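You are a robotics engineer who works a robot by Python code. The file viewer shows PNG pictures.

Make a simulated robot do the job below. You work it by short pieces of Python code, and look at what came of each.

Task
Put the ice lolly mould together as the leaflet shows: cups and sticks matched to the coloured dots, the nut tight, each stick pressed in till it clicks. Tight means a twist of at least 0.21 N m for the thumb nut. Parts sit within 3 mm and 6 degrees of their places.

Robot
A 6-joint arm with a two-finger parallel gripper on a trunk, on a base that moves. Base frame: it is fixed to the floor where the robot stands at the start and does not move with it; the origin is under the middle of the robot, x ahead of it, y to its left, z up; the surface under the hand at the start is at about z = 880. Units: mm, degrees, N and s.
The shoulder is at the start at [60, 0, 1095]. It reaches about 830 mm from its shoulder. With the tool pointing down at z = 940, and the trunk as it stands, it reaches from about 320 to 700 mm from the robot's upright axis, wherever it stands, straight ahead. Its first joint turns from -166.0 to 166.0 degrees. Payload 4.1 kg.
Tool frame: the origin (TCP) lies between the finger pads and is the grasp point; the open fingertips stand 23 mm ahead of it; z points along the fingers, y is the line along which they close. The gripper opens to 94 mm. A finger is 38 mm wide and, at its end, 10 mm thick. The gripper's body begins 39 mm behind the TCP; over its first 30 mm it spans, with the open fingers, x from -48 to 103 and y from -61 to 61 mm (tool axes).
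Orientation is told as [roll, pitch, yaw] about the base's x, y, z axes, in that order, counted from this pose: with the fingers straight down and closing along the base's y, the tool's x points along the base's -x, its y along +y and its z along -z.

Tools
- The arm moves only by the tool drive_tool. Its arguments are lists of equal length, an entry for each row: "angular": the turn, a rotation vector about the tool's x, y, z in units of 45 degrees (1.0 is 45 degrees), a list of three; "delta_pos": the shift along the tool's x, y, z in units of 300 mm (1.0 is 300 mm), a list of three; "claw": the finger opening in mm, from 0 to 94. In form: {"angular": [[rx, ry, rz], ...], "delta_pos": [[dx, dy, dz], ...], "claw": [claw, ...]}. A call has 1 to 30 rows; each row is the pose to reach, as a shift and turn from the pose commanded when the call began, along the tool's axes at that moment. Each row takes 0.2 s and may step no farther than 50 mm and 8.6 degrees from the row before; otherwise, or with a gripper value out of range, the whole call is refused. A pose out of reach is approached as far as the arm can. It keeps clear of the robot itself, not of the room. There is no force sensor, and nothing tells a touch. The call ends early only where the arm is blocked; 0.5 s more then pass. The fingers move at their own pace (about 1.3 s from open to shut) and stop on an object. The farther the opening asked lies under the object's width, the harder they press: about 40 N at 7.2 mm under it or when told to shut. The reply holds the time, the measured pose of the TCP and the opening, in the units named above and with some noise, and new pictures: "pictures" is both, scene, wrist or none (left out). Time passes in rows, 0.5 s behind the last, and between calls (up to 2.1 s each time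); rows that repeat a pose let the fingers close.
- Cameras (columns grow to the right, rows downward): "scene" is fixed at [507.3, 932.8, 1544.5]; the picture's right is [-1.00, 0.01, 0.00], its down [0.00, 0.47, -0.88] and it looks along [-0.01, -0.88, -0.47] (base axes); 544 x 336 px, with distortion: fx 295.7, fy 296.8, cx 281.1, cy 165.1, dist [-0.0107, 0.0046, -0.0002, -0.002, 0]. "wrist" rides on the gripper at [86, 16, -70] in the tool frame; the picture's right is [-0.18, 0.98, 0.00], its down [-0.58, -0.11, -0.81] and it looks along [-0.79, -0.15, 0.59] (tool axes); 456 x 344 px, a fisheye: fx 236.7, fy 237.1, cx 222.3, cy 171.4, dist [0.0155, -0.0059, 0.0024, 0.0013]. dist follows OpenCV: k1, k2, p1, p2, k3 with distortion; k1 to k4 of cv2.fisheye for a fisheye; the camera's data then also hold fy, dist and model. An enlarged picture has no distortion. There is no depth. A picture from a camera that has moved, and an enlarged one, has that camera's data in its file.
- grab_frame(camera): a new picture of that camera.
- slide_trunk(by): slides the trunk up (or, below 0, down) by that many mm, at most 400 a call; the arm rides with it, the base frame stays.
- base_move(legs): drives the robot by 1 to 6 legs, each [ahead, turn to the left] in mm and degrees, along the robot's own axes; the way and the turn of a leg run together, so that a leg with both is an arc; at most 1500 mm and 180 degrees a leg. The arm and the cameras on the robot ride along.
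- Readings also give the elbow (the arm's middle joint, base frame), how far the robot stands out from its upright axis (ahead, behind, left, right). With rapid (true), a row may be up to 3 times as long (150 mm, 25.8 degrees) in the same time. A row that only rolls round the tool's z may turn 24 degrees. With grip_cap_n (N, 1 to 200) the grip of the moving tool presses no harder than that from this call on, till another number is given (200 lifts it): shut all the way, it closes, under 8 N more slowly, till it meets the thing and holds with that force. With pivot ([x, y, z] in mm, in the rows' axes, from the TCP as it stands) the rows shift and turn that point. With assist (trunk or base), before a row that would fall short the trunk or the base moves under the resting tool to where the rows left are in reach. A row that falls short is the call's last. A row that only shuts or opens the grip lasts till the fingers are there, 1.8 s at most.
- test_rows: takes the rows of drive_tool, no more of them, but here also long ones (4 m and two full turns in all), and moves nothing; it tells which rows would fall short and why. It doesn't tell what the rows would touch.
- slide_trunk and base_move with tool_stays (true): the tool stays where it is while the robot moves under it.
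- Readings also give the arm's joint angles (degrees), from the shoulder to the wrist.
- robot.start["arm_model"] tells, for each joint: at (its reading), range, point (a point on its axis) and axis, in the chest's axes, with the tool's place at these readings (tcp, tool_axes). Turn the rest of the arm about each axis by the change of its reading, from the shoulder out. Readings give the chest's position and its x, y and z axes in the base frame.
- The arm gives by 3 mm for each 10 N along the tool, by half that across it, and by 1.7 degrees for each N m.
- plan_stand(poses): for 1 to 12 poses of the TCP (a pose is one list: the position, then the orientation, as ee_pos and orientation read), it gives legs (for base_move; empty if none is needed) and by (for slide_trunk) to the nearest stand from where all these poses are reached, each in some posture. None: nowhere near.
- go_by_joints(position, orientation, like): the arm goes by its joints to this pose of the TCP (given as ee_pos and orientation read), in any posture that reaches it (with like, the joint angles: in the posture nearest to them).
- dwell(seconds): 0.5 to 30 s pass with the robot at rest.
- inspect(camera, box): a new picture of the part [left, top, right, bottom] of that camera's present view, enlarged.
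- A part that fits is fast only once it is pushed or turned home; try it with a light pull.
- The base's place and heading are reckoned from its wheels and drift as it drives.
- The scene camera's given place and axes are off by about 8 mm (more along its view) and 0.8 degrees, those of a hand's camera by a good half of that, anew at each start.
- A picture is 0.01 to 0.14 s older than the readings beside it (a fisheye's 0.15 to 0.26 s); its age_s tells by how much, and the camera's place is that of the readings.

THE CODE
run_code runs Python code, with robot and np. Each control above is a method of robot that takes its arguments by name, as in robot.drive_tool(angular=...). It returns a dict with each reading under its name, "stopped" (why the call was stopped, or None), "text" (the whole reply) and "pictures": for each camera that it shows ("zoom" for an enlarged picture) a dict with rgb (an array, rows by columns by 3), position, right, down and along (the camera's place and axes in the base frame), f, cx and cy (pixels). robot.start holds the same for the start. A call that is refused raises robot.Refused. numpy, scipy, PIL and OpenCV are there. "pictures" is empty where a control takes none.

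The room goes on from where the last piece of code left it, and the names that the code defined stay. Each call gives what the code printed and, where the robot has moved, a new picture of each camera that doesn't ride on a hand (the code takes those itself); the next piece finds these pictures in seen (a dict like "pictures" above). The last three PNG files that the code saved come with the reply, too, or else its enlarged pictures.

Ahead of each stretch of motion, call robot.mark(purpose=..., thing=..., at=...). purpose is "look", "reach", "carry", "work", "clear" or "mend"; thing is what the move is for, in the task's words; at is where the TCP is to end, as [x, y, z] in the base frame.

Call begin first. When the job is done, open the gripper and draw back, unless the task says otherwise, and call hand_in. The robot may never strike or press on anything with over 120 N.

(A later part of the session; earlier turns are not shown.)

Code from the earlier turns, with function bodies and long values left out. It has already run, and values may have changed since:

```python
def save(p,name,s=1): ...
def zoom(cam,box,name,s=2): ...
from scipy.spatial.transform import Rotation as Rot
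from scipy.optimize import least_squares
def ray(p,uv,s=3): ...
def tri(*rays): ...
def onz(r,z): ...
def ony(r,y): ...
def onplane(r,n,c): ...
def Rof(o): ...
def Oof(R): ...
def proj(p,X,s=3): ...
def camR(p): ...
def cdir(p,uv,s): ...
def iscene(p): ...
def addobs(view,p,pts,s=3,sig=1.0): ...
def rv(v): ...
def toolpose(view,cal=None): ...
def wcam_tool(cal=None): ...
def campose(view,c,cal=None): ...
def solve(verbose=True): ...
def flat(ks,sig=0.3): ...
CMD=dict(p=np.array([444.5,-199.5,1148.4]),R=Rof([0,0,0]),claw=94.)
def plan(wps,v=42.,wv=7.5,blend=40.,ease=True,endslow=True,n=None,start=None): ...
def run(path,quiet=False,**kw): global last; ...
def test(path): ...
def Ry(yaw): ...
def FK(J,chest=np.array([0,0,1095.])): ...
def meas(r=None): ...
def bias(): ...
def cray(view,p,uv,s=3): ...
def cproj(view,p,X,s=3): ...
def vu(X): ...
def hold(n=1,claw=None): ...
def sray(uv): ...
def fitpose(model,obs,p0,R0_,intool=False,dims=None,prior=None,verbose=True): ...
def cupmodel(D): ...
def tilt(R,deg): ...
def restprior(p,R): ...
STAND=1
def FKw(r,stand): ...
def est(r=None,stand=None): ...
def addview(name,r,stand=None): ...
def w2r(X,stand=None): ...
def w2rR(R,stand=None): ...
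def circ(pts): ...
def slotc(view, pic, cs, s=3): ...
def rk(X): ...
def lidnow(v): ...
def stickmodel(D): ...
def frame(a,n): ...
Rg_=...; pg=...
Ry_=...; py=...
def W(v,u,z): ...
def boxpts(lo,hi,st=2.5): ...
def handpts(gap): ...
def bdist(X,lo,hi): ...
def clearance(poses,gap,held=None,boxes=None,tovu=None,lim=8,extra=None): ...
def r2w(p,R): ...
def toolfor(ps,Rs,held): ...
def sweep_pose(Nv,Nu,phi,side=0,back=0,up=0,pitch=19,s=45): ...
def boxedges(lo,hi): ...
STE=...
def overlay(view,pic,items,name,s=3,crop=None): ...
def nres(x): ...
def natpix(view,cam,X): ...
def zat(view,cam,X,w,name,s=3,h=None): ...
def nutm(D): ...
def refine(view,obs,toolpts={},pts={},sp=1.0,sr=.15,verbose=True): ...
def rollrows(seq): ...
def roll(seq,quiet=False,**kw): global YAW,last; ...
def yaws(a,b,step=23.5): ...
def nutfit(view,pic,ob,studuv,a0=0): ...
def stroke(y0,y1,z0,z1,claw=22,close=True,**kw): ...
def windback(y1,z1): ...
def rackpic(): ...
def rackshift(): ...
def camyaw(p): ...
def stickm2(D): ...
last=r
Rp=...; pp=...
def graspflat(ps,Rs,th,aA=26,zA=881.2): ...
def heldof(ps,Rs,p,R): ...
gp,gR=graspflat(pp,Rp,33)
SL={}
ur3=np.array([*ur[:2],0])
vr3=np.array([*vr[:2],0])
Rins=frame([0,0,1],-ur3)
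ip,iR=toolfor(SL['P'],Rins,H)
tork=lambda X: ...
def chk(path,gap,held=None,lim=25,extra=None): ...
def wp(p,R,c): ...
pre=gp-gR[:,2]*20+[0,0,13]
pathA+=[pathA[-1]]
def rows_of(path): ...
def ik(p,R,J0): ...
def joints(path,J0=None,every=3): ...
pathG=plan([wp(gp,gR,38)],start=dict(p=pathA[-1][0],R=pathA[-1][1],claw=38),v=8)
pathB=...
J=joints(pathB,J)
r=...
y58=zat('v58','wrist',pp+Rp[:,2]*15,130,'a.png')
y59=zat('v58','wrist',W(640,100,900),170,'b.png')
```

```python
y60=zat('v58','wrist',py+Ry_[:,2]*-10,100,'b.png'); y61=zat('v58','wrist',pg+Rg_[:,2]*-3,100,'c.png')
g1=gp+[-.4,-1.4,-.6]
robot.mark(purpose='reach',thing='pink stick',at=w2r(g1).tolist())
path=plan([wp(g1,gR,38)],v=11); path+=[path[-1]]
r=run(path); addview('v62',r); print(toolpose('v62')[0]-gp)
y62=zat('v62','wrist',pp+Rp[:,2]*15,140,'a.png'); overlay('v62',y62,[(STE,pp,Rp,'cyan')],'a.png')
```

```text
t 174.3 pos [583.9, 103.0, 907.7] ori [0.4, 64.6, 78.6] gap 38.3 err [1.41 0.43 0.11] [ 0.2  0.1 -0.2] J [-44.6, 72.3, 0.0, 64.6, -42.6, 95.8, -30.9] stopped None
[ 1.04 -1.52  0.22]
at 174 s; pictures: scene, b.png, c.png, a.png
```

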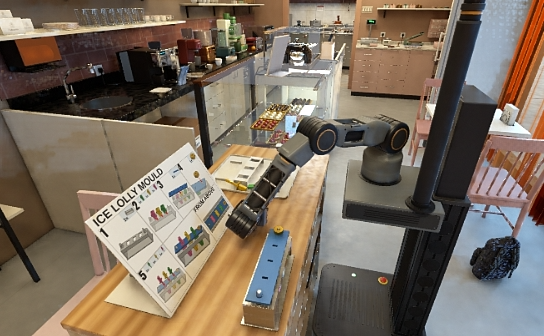

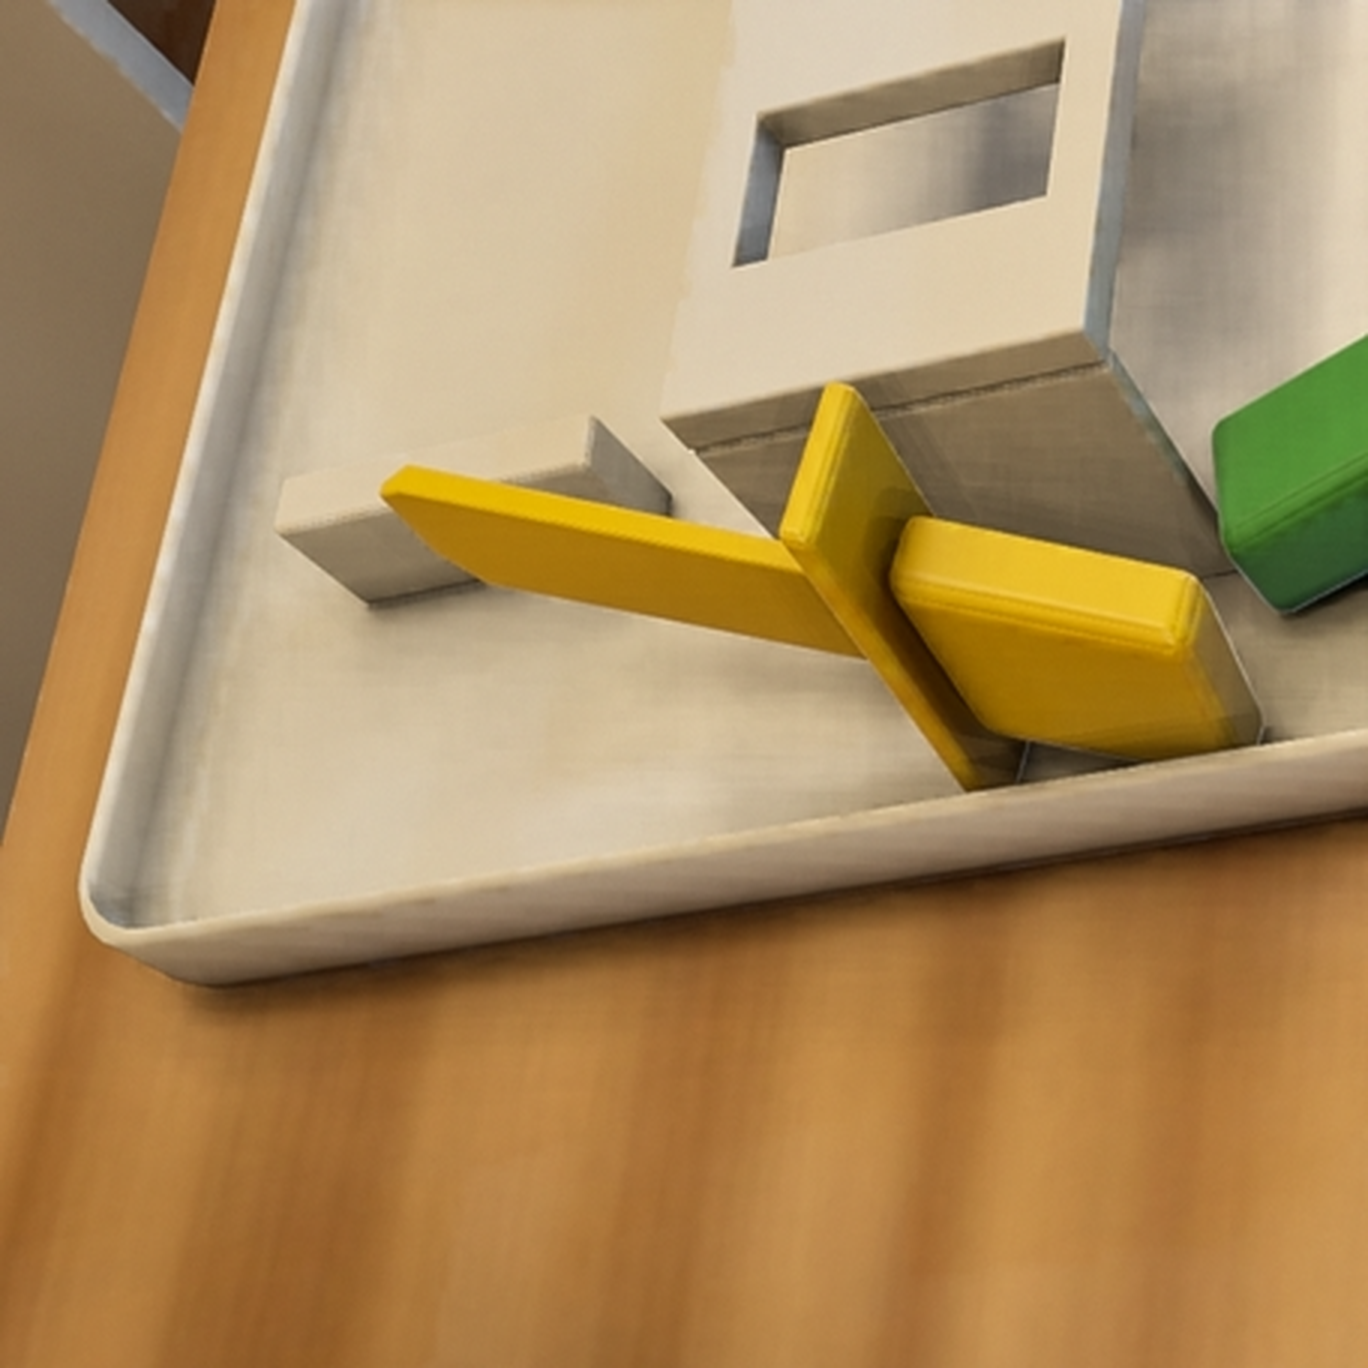

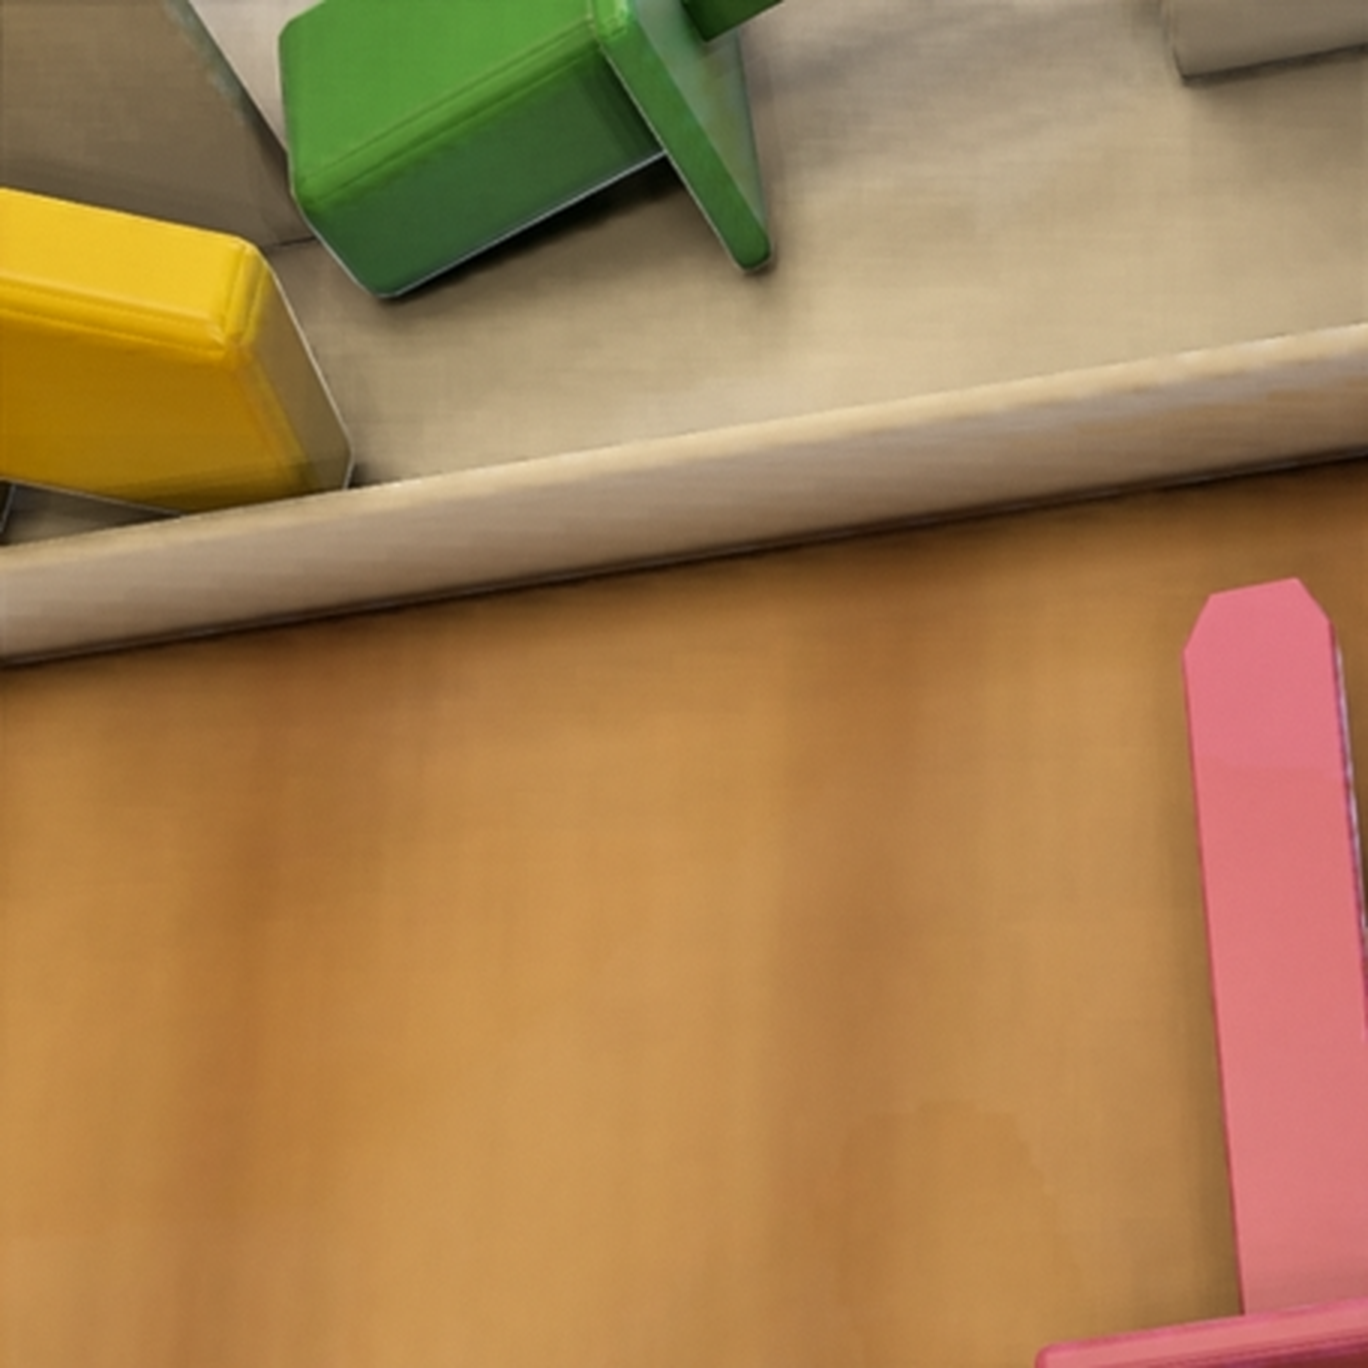

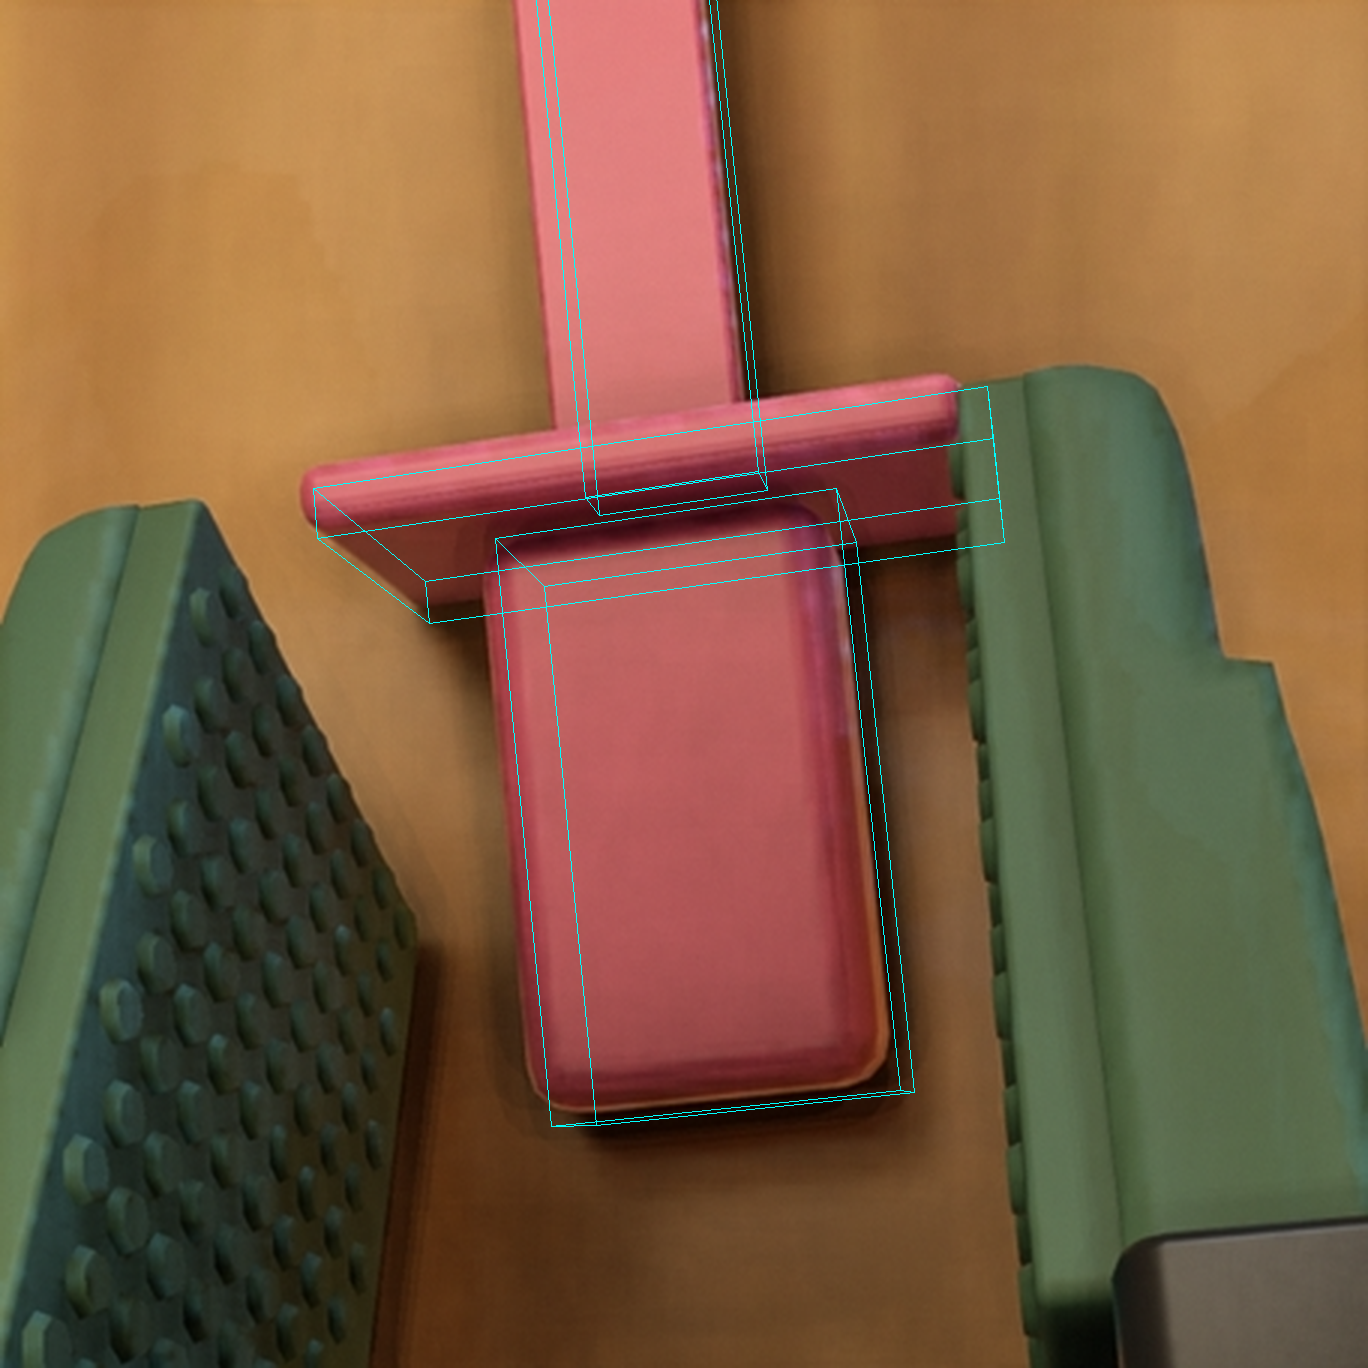

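```python
r=run(hold(1,13)+hold(1,13),grip_cap_n=40); addview('v63',r)
y63=zoom('wrist',[150,30,300,220],'a.png',3); print(y63['rgb'].shape); overlay('v63',y63,[(STE,pp,Rp,'cyan')],'b.png')
```

```text
t 175.7 pos [584.0, 103.2, 907.6] ori [0.4, 64.8, 78.8] gap 21.0 err [1.51 0.63 0.01] [ 0.01  0.14 -0.  ] J [-44.6, 72.4, 0.0, 64.5, -42.6, 95.8, -30.9] stopped None
(456, 456, 3)
at 176 s; pictures: scene, a.png, b.png
```

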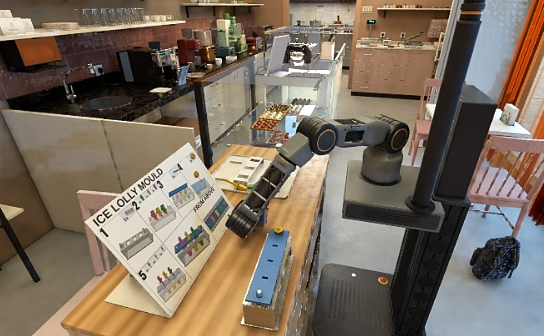

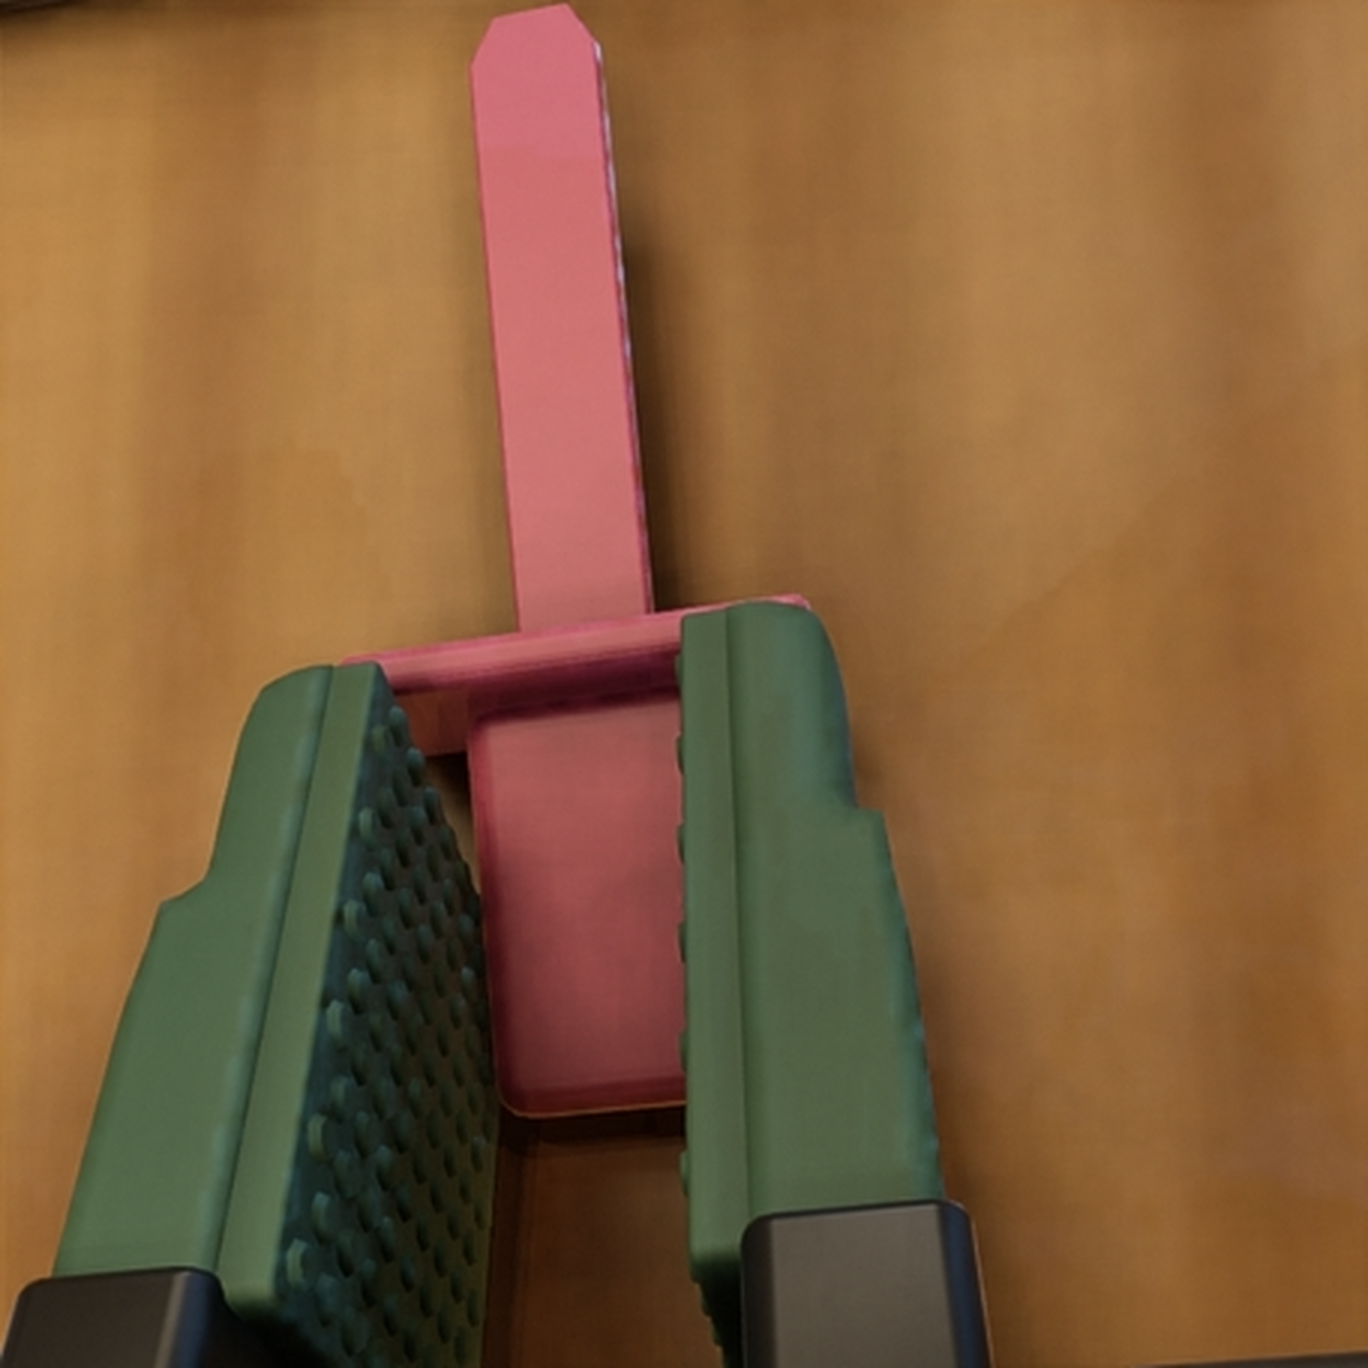

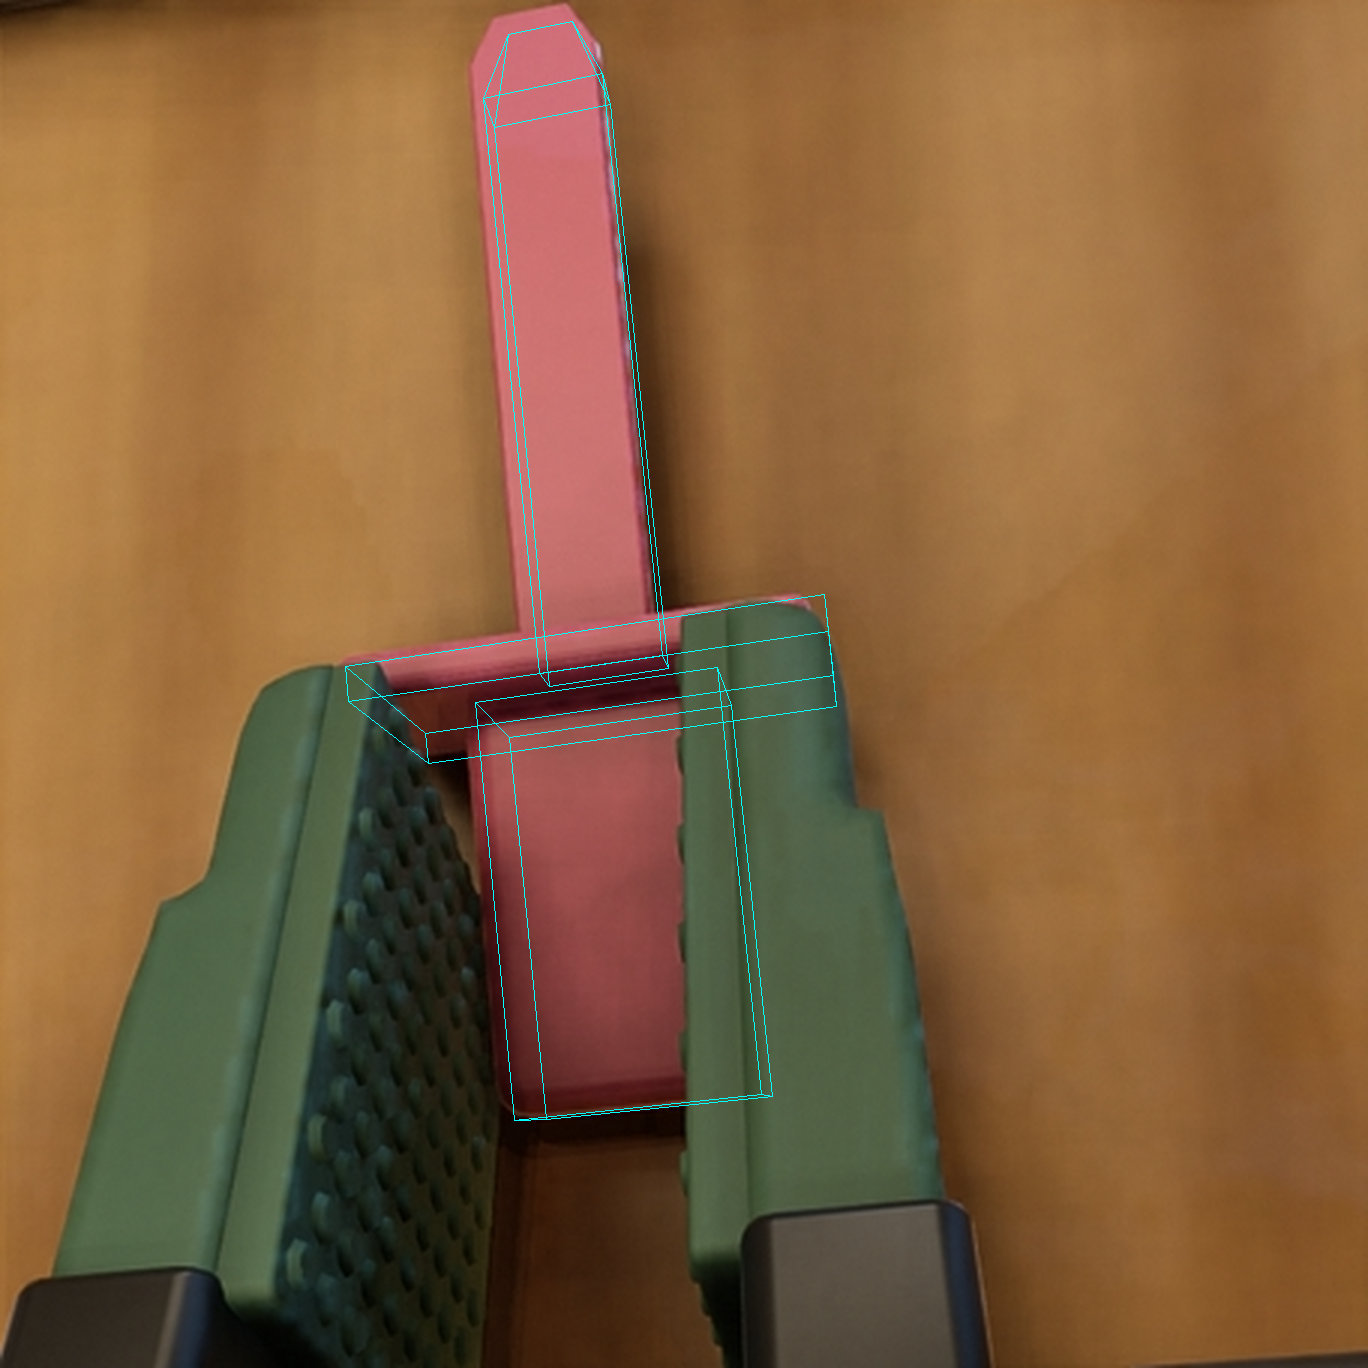

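```python
tp,tR=toolpose('v63'); H=heldof(pp+[.7,-1,0],Rp,tp,tR); print(H[0],np.degrees(Rot.from_matrix(H[1]).as_rotvec()), 'tcp in stick',H[1].T@-H[0])
hv,hR=toolfor(SL['P']+[0,0,60+9],Rins,H); print(hv,Oof(hR))
path=plan([wp(tp+[0,0,45],tilt(tR,-2),13),wp([575,175,1050],tilt(Ry(78.2),28),13),wp([545,340,1105],tilt(Ry(78.2),-15),13),wp(hv+[0,0,14],hR,13),wp(hv+[0,0,-1.5],hR,13)],v=42,wv=7.5); path+=[path[-1]]
print(len(path)); chk(path,21,H); print(test(path)); J=joints(path)
```

```text
[ 0.82  0.4  40.79] [-108.39 -108.57   32.  ] tcp in stick [-0.51 21.53 34.66]
[ 538.64  426.33 1079.36] [  0.13 -33.01  78.26]
17
 rack {('blade', 'lid'): (7.2, 15), ('blade', 'nut'): (21.9, 10)}
 tray {('finger', 'table'): (21.1, 0), ('flange', 'table'): (19.8, 0), ('handle', 'table'): (20.5, 0)}
every row is in reach
[[-45.  64.  70. -41.  95. -33.   0.   5.]
 [-46.  48.  78. -27.  84. -37.   0.   5.]
 [-48.  39.  80. -12.  73. -40.   0.   5.]
 [-51.  34.  82.   4.  60. -44.   0.   6.]
 [-56.  35.  83.  25.  42. -53.   0.   8.]
 [-57.  38.  83.  33.  36. -59.   0.   0.]]
max step 8.0 max err 0.0
at 176 s; pictures: scene
```

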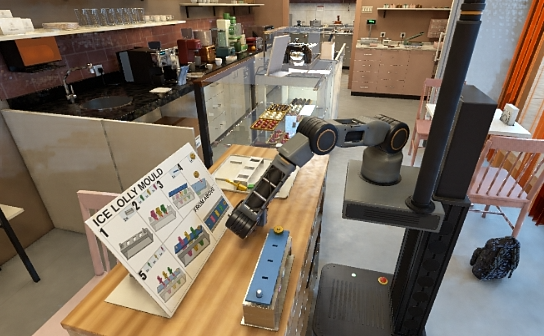

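```python
path=plan([wp(tp+[0,0,45],tilt(tR,-2),13),wp([575,175,1055],tilt(Ry(78.2),28),13),wp([547,335,1115],tilt(Ry(78.2),-15),13),wp(hv+[0,0,14],hR,13),wp(hv+[0,0,-1.5],hR,13)],v=40,wv=7.5); path+=[path[-1]]*2
robot.mark(purpose='carry',thing='pink stick',at=w2r(ip).tolist())
r=run(path); addview('v64',r); print(toolpose('v64')[0]-hv)
y64=zat('v64','wrist',SL['P']+[0,0,30],140,'a.png'); s64=zat('v64','scene',SL['P']+[0,0,45],80,'b.png',h=62)
y65=zat('v64','wrist',SL['P']+[0,0,5],60,'c.png')
```

```text
t 179.4 pos [539.7, 427.1, 1077.5] ori [0.4, -32.8, 78.2] gap 21.0 err [ 3.84 -0.43 -0.36] [-0.16  0.26 -0.14] J [-56.8, 38.3, 0.0, 82.4, 33.1, 36.5, -59.0] stopped None
[ 3.19 -0.67 -1.36]
at 179 s; pictures: scene, a.png, b.png, c.png
```

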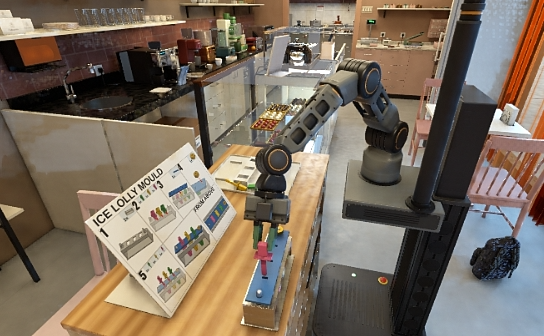

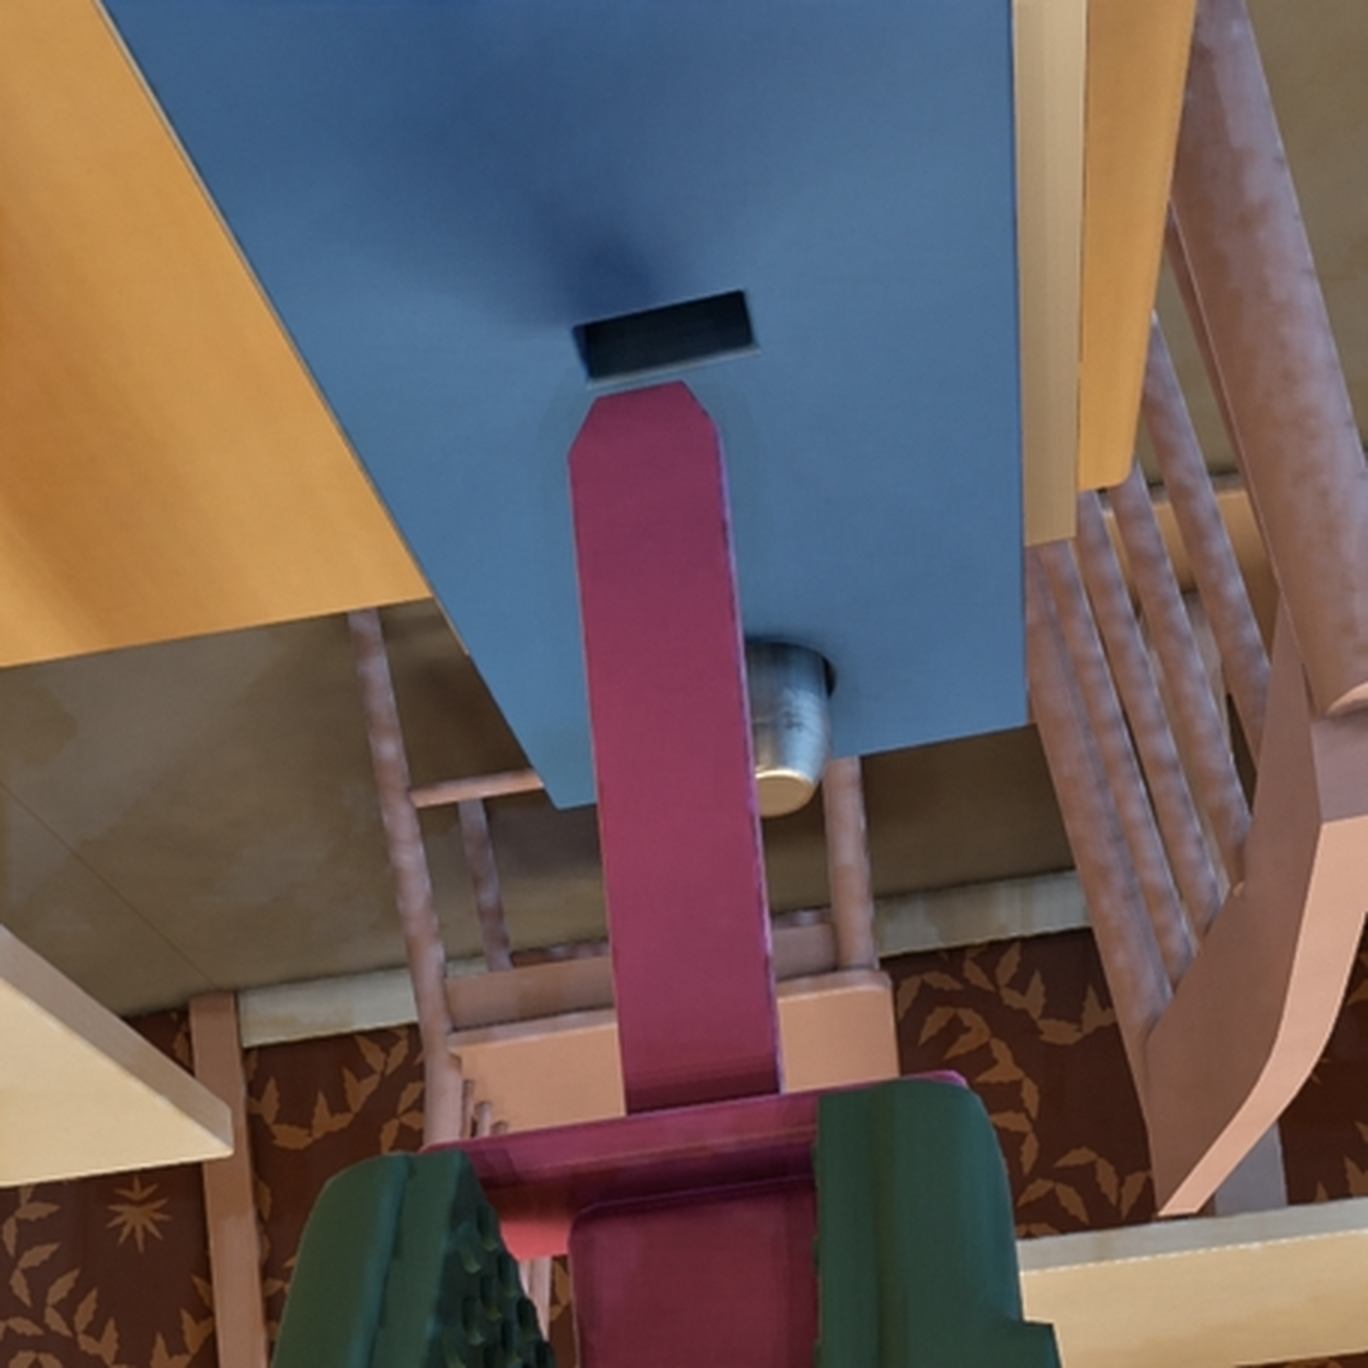

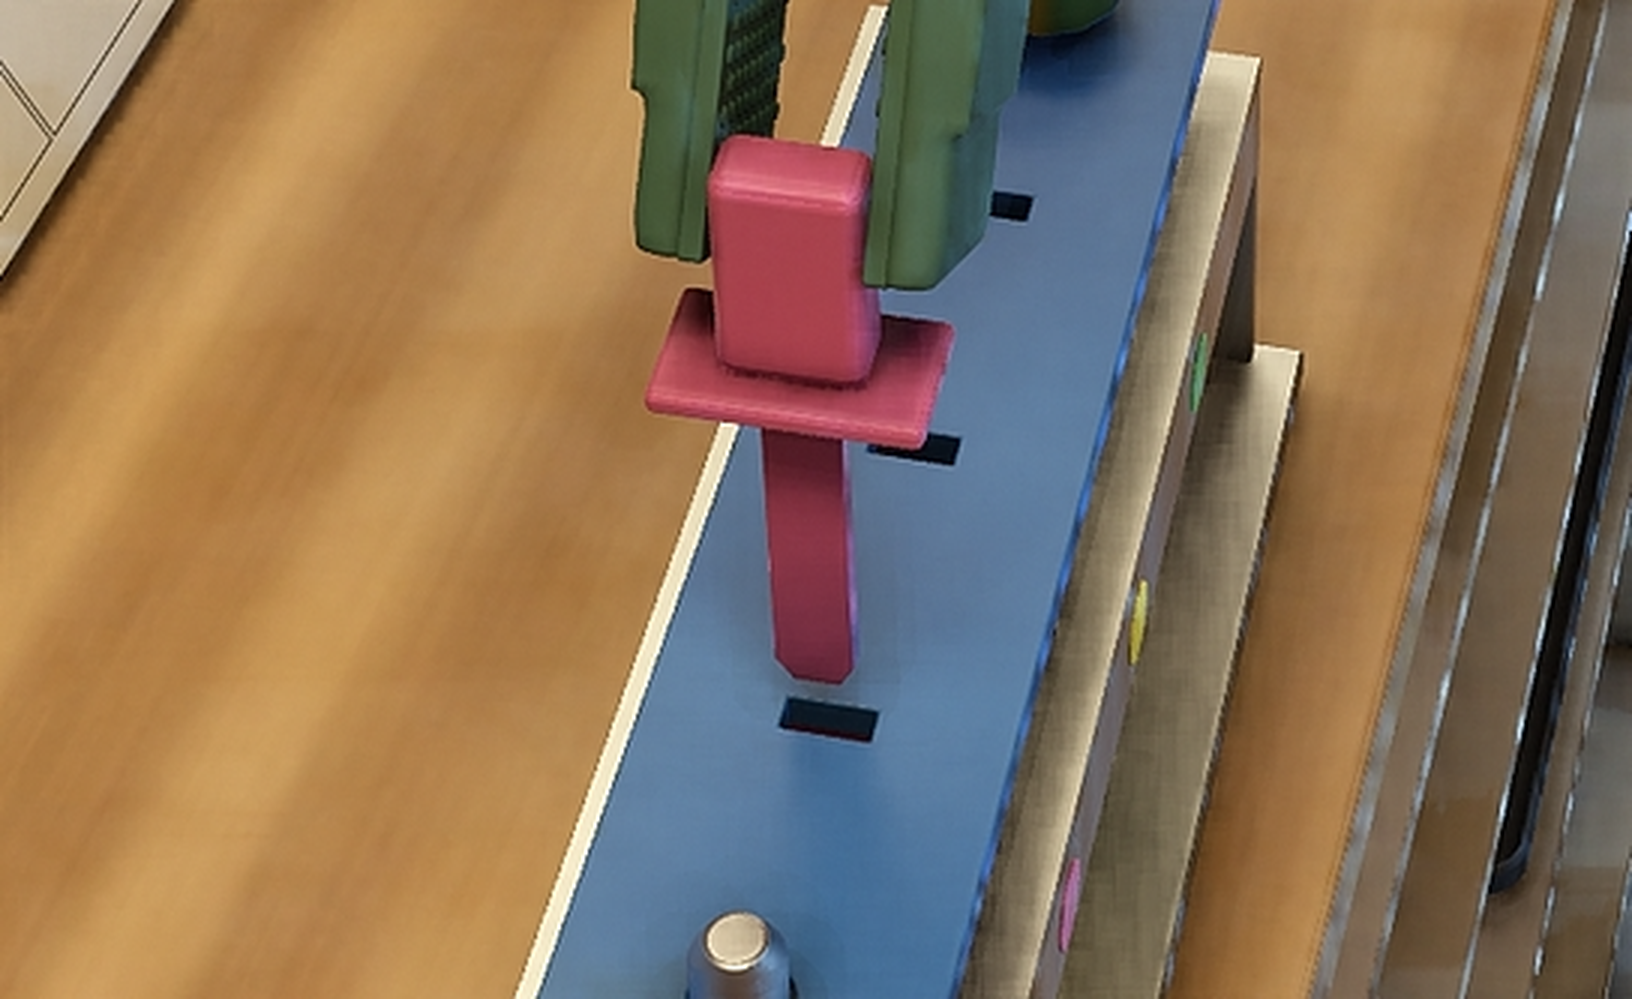

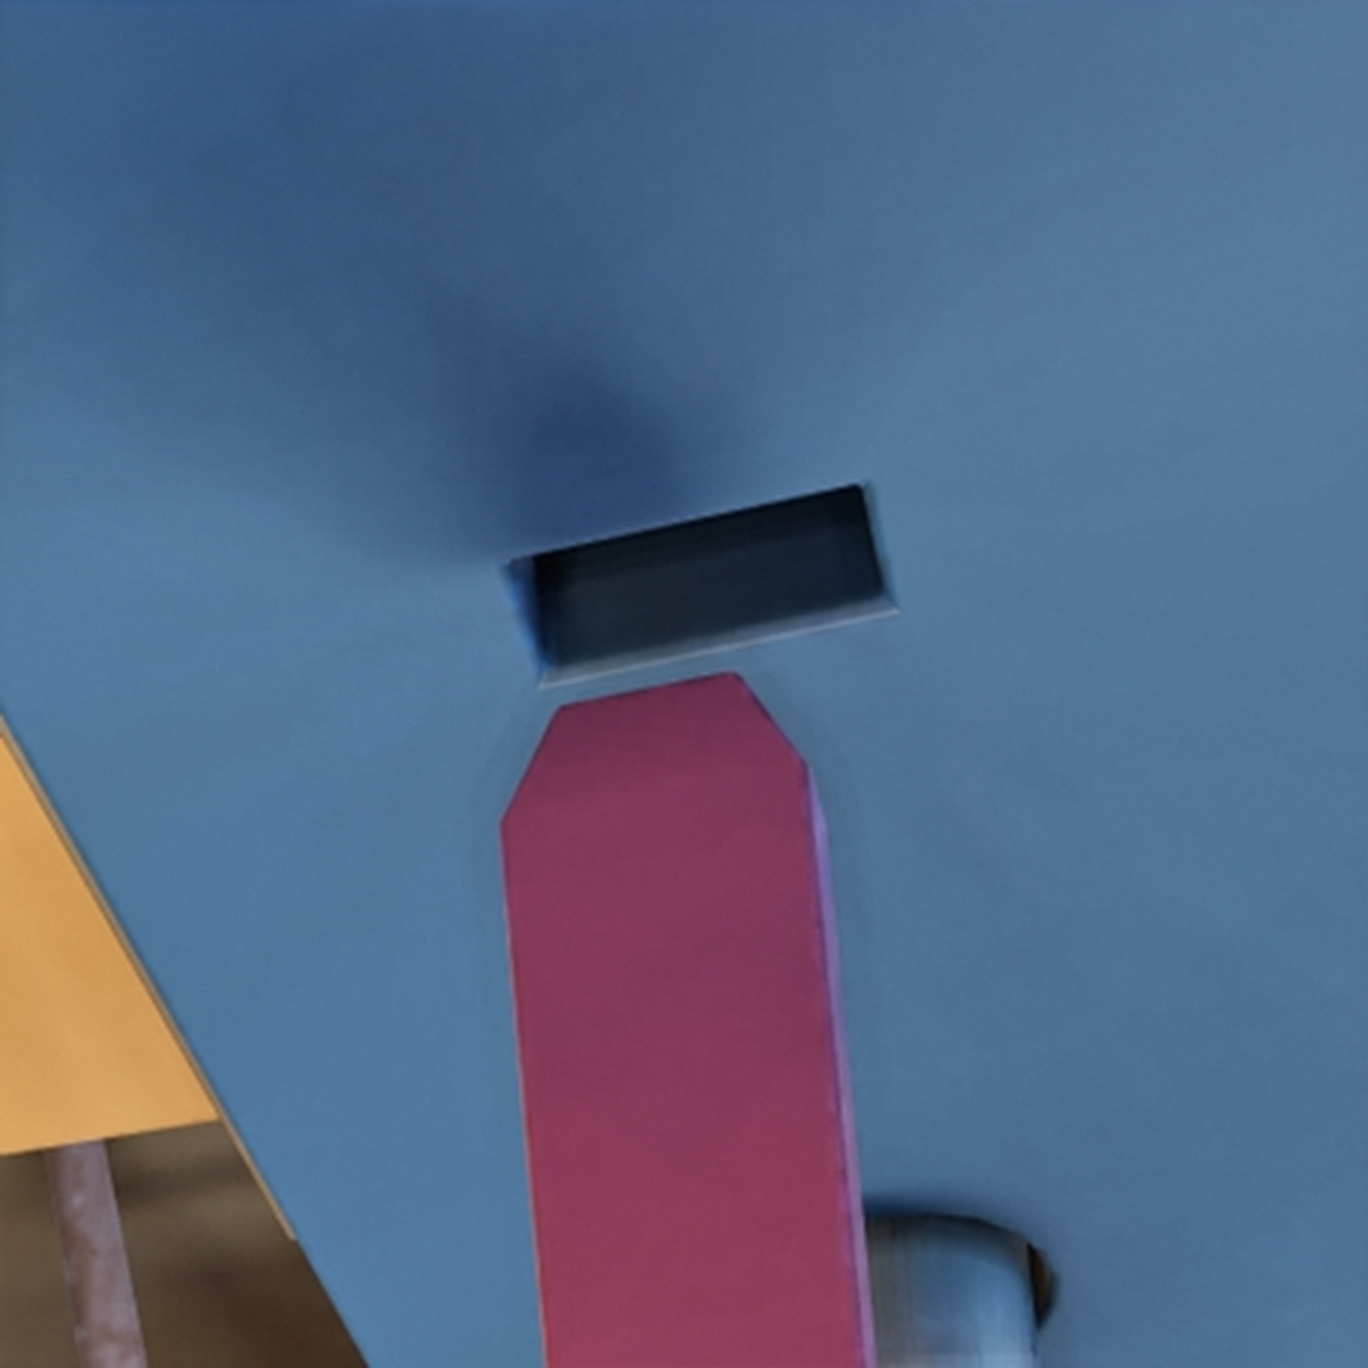

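```python
s65=zat('v64','scene',SL['P']+[0,0,5],36,'b.png')
```

```text
at 179 s; pictures: b.png
```

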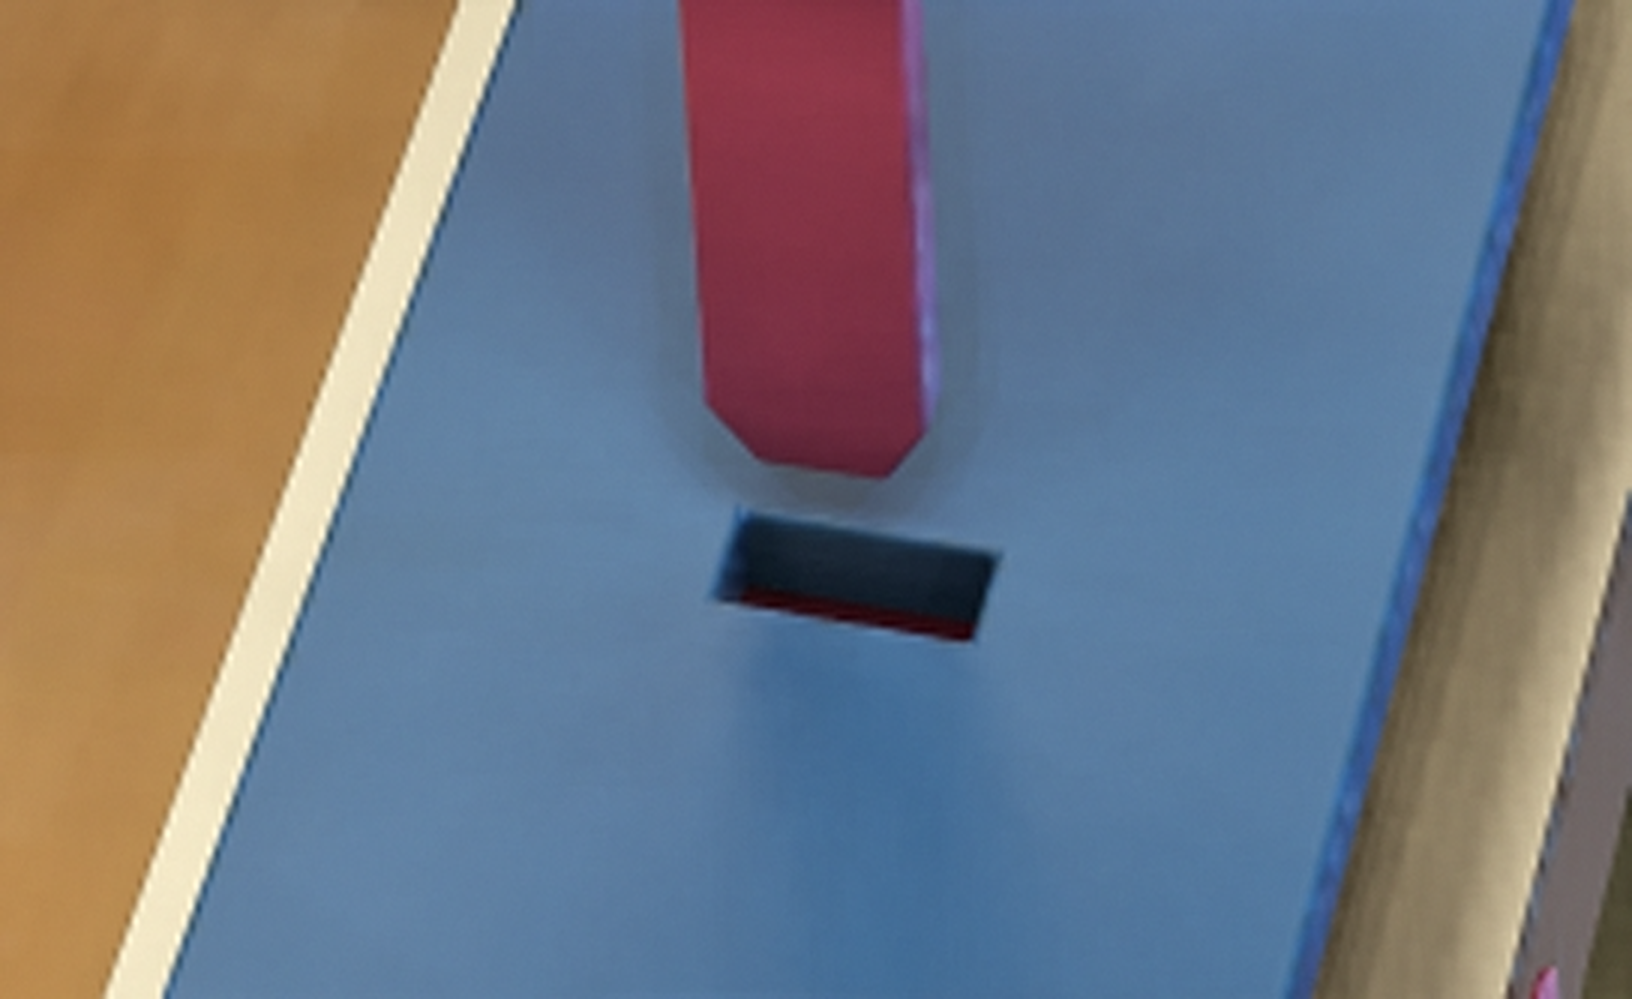

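```python
def stickm3(D):
    M=stickm2({}); bw=D.get('bw',5.7); tw=D.get('tw',3.4); bn=D.get('bn',1.9); tl=D.get('tl',4.3)
    for sw,a in((1,'+'),(-1,'-')):
        for sn,b in((1,'+'),(-1,'-')):
            M['T'+a+b]=(sw*tw,sn*bn,-60); M['S'+a+b]=(sw*bw,sn*bn,-60+tl)
    return M
def slotpts(view,spic,c,z=975.7):
    return {k:onz(cray(view,spic,uv),z) for k,uv in c.items()}
Q=slotpts('v64',s65,{'+-':(738,508),'--':(1003,552),'-+':(975,644),'++':(710,599)}); C=np.mean(list(Q.values()),0); print('slot',C,C-SL['P'],{k:rk(v)[:2]-rk(C)[:2] for k,v in Q.items()})
tp,tR=refine('v64',[(y65,{'+-':(502,563),'--':(868,481),'-+':(900,612),'++':(541,688)},3)],pts=Q,sp=1.5,sr=.12)
ow={'T-+':(560,706),'T++':(738,672),'S-+':(501,825),'S++':(806,762)}
os1={'T--':(760,460),'T+-':(887,479),'S--':(706,404),'S+-':(926,433)}
os2={'f--':(651,403),'f+-':(919,441),'fh++':(950,327),'fh-+':(688,293),'h--':(716,183),'h+-':(858,203),'h++':(866,157),'h-+':(727,141)}
ow2={'fb-+':(423,1149),'fb++':(960,1075)}
p0=tp+tR@H[0]; R0=tR@H[1]
ps,Rs,D=fitpose(stickm3,[('v64',y65,ow,3),('v64',s65,os1,3),('v64',s64,os2,3),('v64',y64,ow2,3)],p0,R0,dims={'bw':(5.7,1),'tw':(3.4,1),'bn':(1.9,.1),'tl':(4.3,1)})
def rep(ps,Rs,C,Rt):
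    tip=ps+Rs@[0,0,-60]; f=lambda X:np.array([(X-C)@vr3,(X-C)@ur3,(X-C)[2]])
    w=np.degrees(Rot.from_matrix(Rs@Rt.T).as_rotvec()); print('tip',f(tip),'flange',f(ps),'rot about v,u,z',np.array([w@vr3,w@ur3,w[2]]))
rep(ps,Rs,C,Rins); rep(p0,R0,C,Rins)
```

```text
slot [542.56 447.53 975.7 ] [0.01 0.01 0.  ] {'+-': array([ 7.19, -3.05]), '--': array([-7.2 , -2.98]), '-+': array([-7.14,  3.07]), '++': array([7.15, 2.96])}
view off [-0.99 -1.16 -1.82] [-0.02  0.01  0.  ] res [0.2, 0.2, 0.2, 0.2]
fit p [ 544.64  444.39 1042.23] +- [0.14 0.19 0.19] [0.24 0.18 0.61] res [0.2, 0.3, 0.1, 0.2, 0.5, 0.4, 0.1, 0.1, 0.6, 0.7, 0.3, 0.3, 0.9, 1.5, 0.7, 1.5, 0.7, 0.3] {'bw': 5.85, 'tw': 3.41, 'bn': 1.84, 'tl': 4.36}
tip [ 1.85 -2.15  6.54] flange [ 2.68 -2.64 66.53] rot about v,u,z [0.47 0.79 0.49]
tip [ 2.18 -1.55  5.78] flange [ 2.43 -1.42 65.78] rot about v,u,z [-0.12  0.23 -0.16]
at 179 s; pictures: none, as the robot has not moved
```

```python
def shift(dv=0,du=0,dz=0,rot=(0,0,0),about=None,claw=None):
    p,R=r2w(CMD['p'],CMD['R']); Q=rv(np.radians(rot[0]*vr3+rot[1]*ur3+np.array([0,0,rot[2]])))
    if about is not None: p=about+Q@(p-about)
    return wp(p+dv*vr3+du*ur3+[0,0,dz],Q@R,CMD['claw'] if claw is None else claw)
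H=heldof(ps,Rs,tp,tR); tip=ps+Rs@[0,0,-60]
t=shift(-1.85,2.15,-4.3,rot=(-.3,-.5,-.3),about=tip)
path=plan([t],n=2); path+=[path[-1]]*2
r=run(path); addview('v66',r)
y66=zat('v66','wrist',SL['P']+[0,0,3],60,'a.png'); s66=zat('v64','scene',SL['P']+[0,0,5],36,'b.png')
```

```text
t 180.3 pos [534.8, 429.6, 1073.6] ori [-0.2, -33.0, 78.5] gap 21.0 err [ 1.13 -1.09 -0.04] [ -48.33 -143.62  -96.78] J [-57.4, 38.4, 0.0, 83.0, 33.0, 35.2, -59.0] stopped None
at 180 s; pictures: scene, a.png, b.png
```

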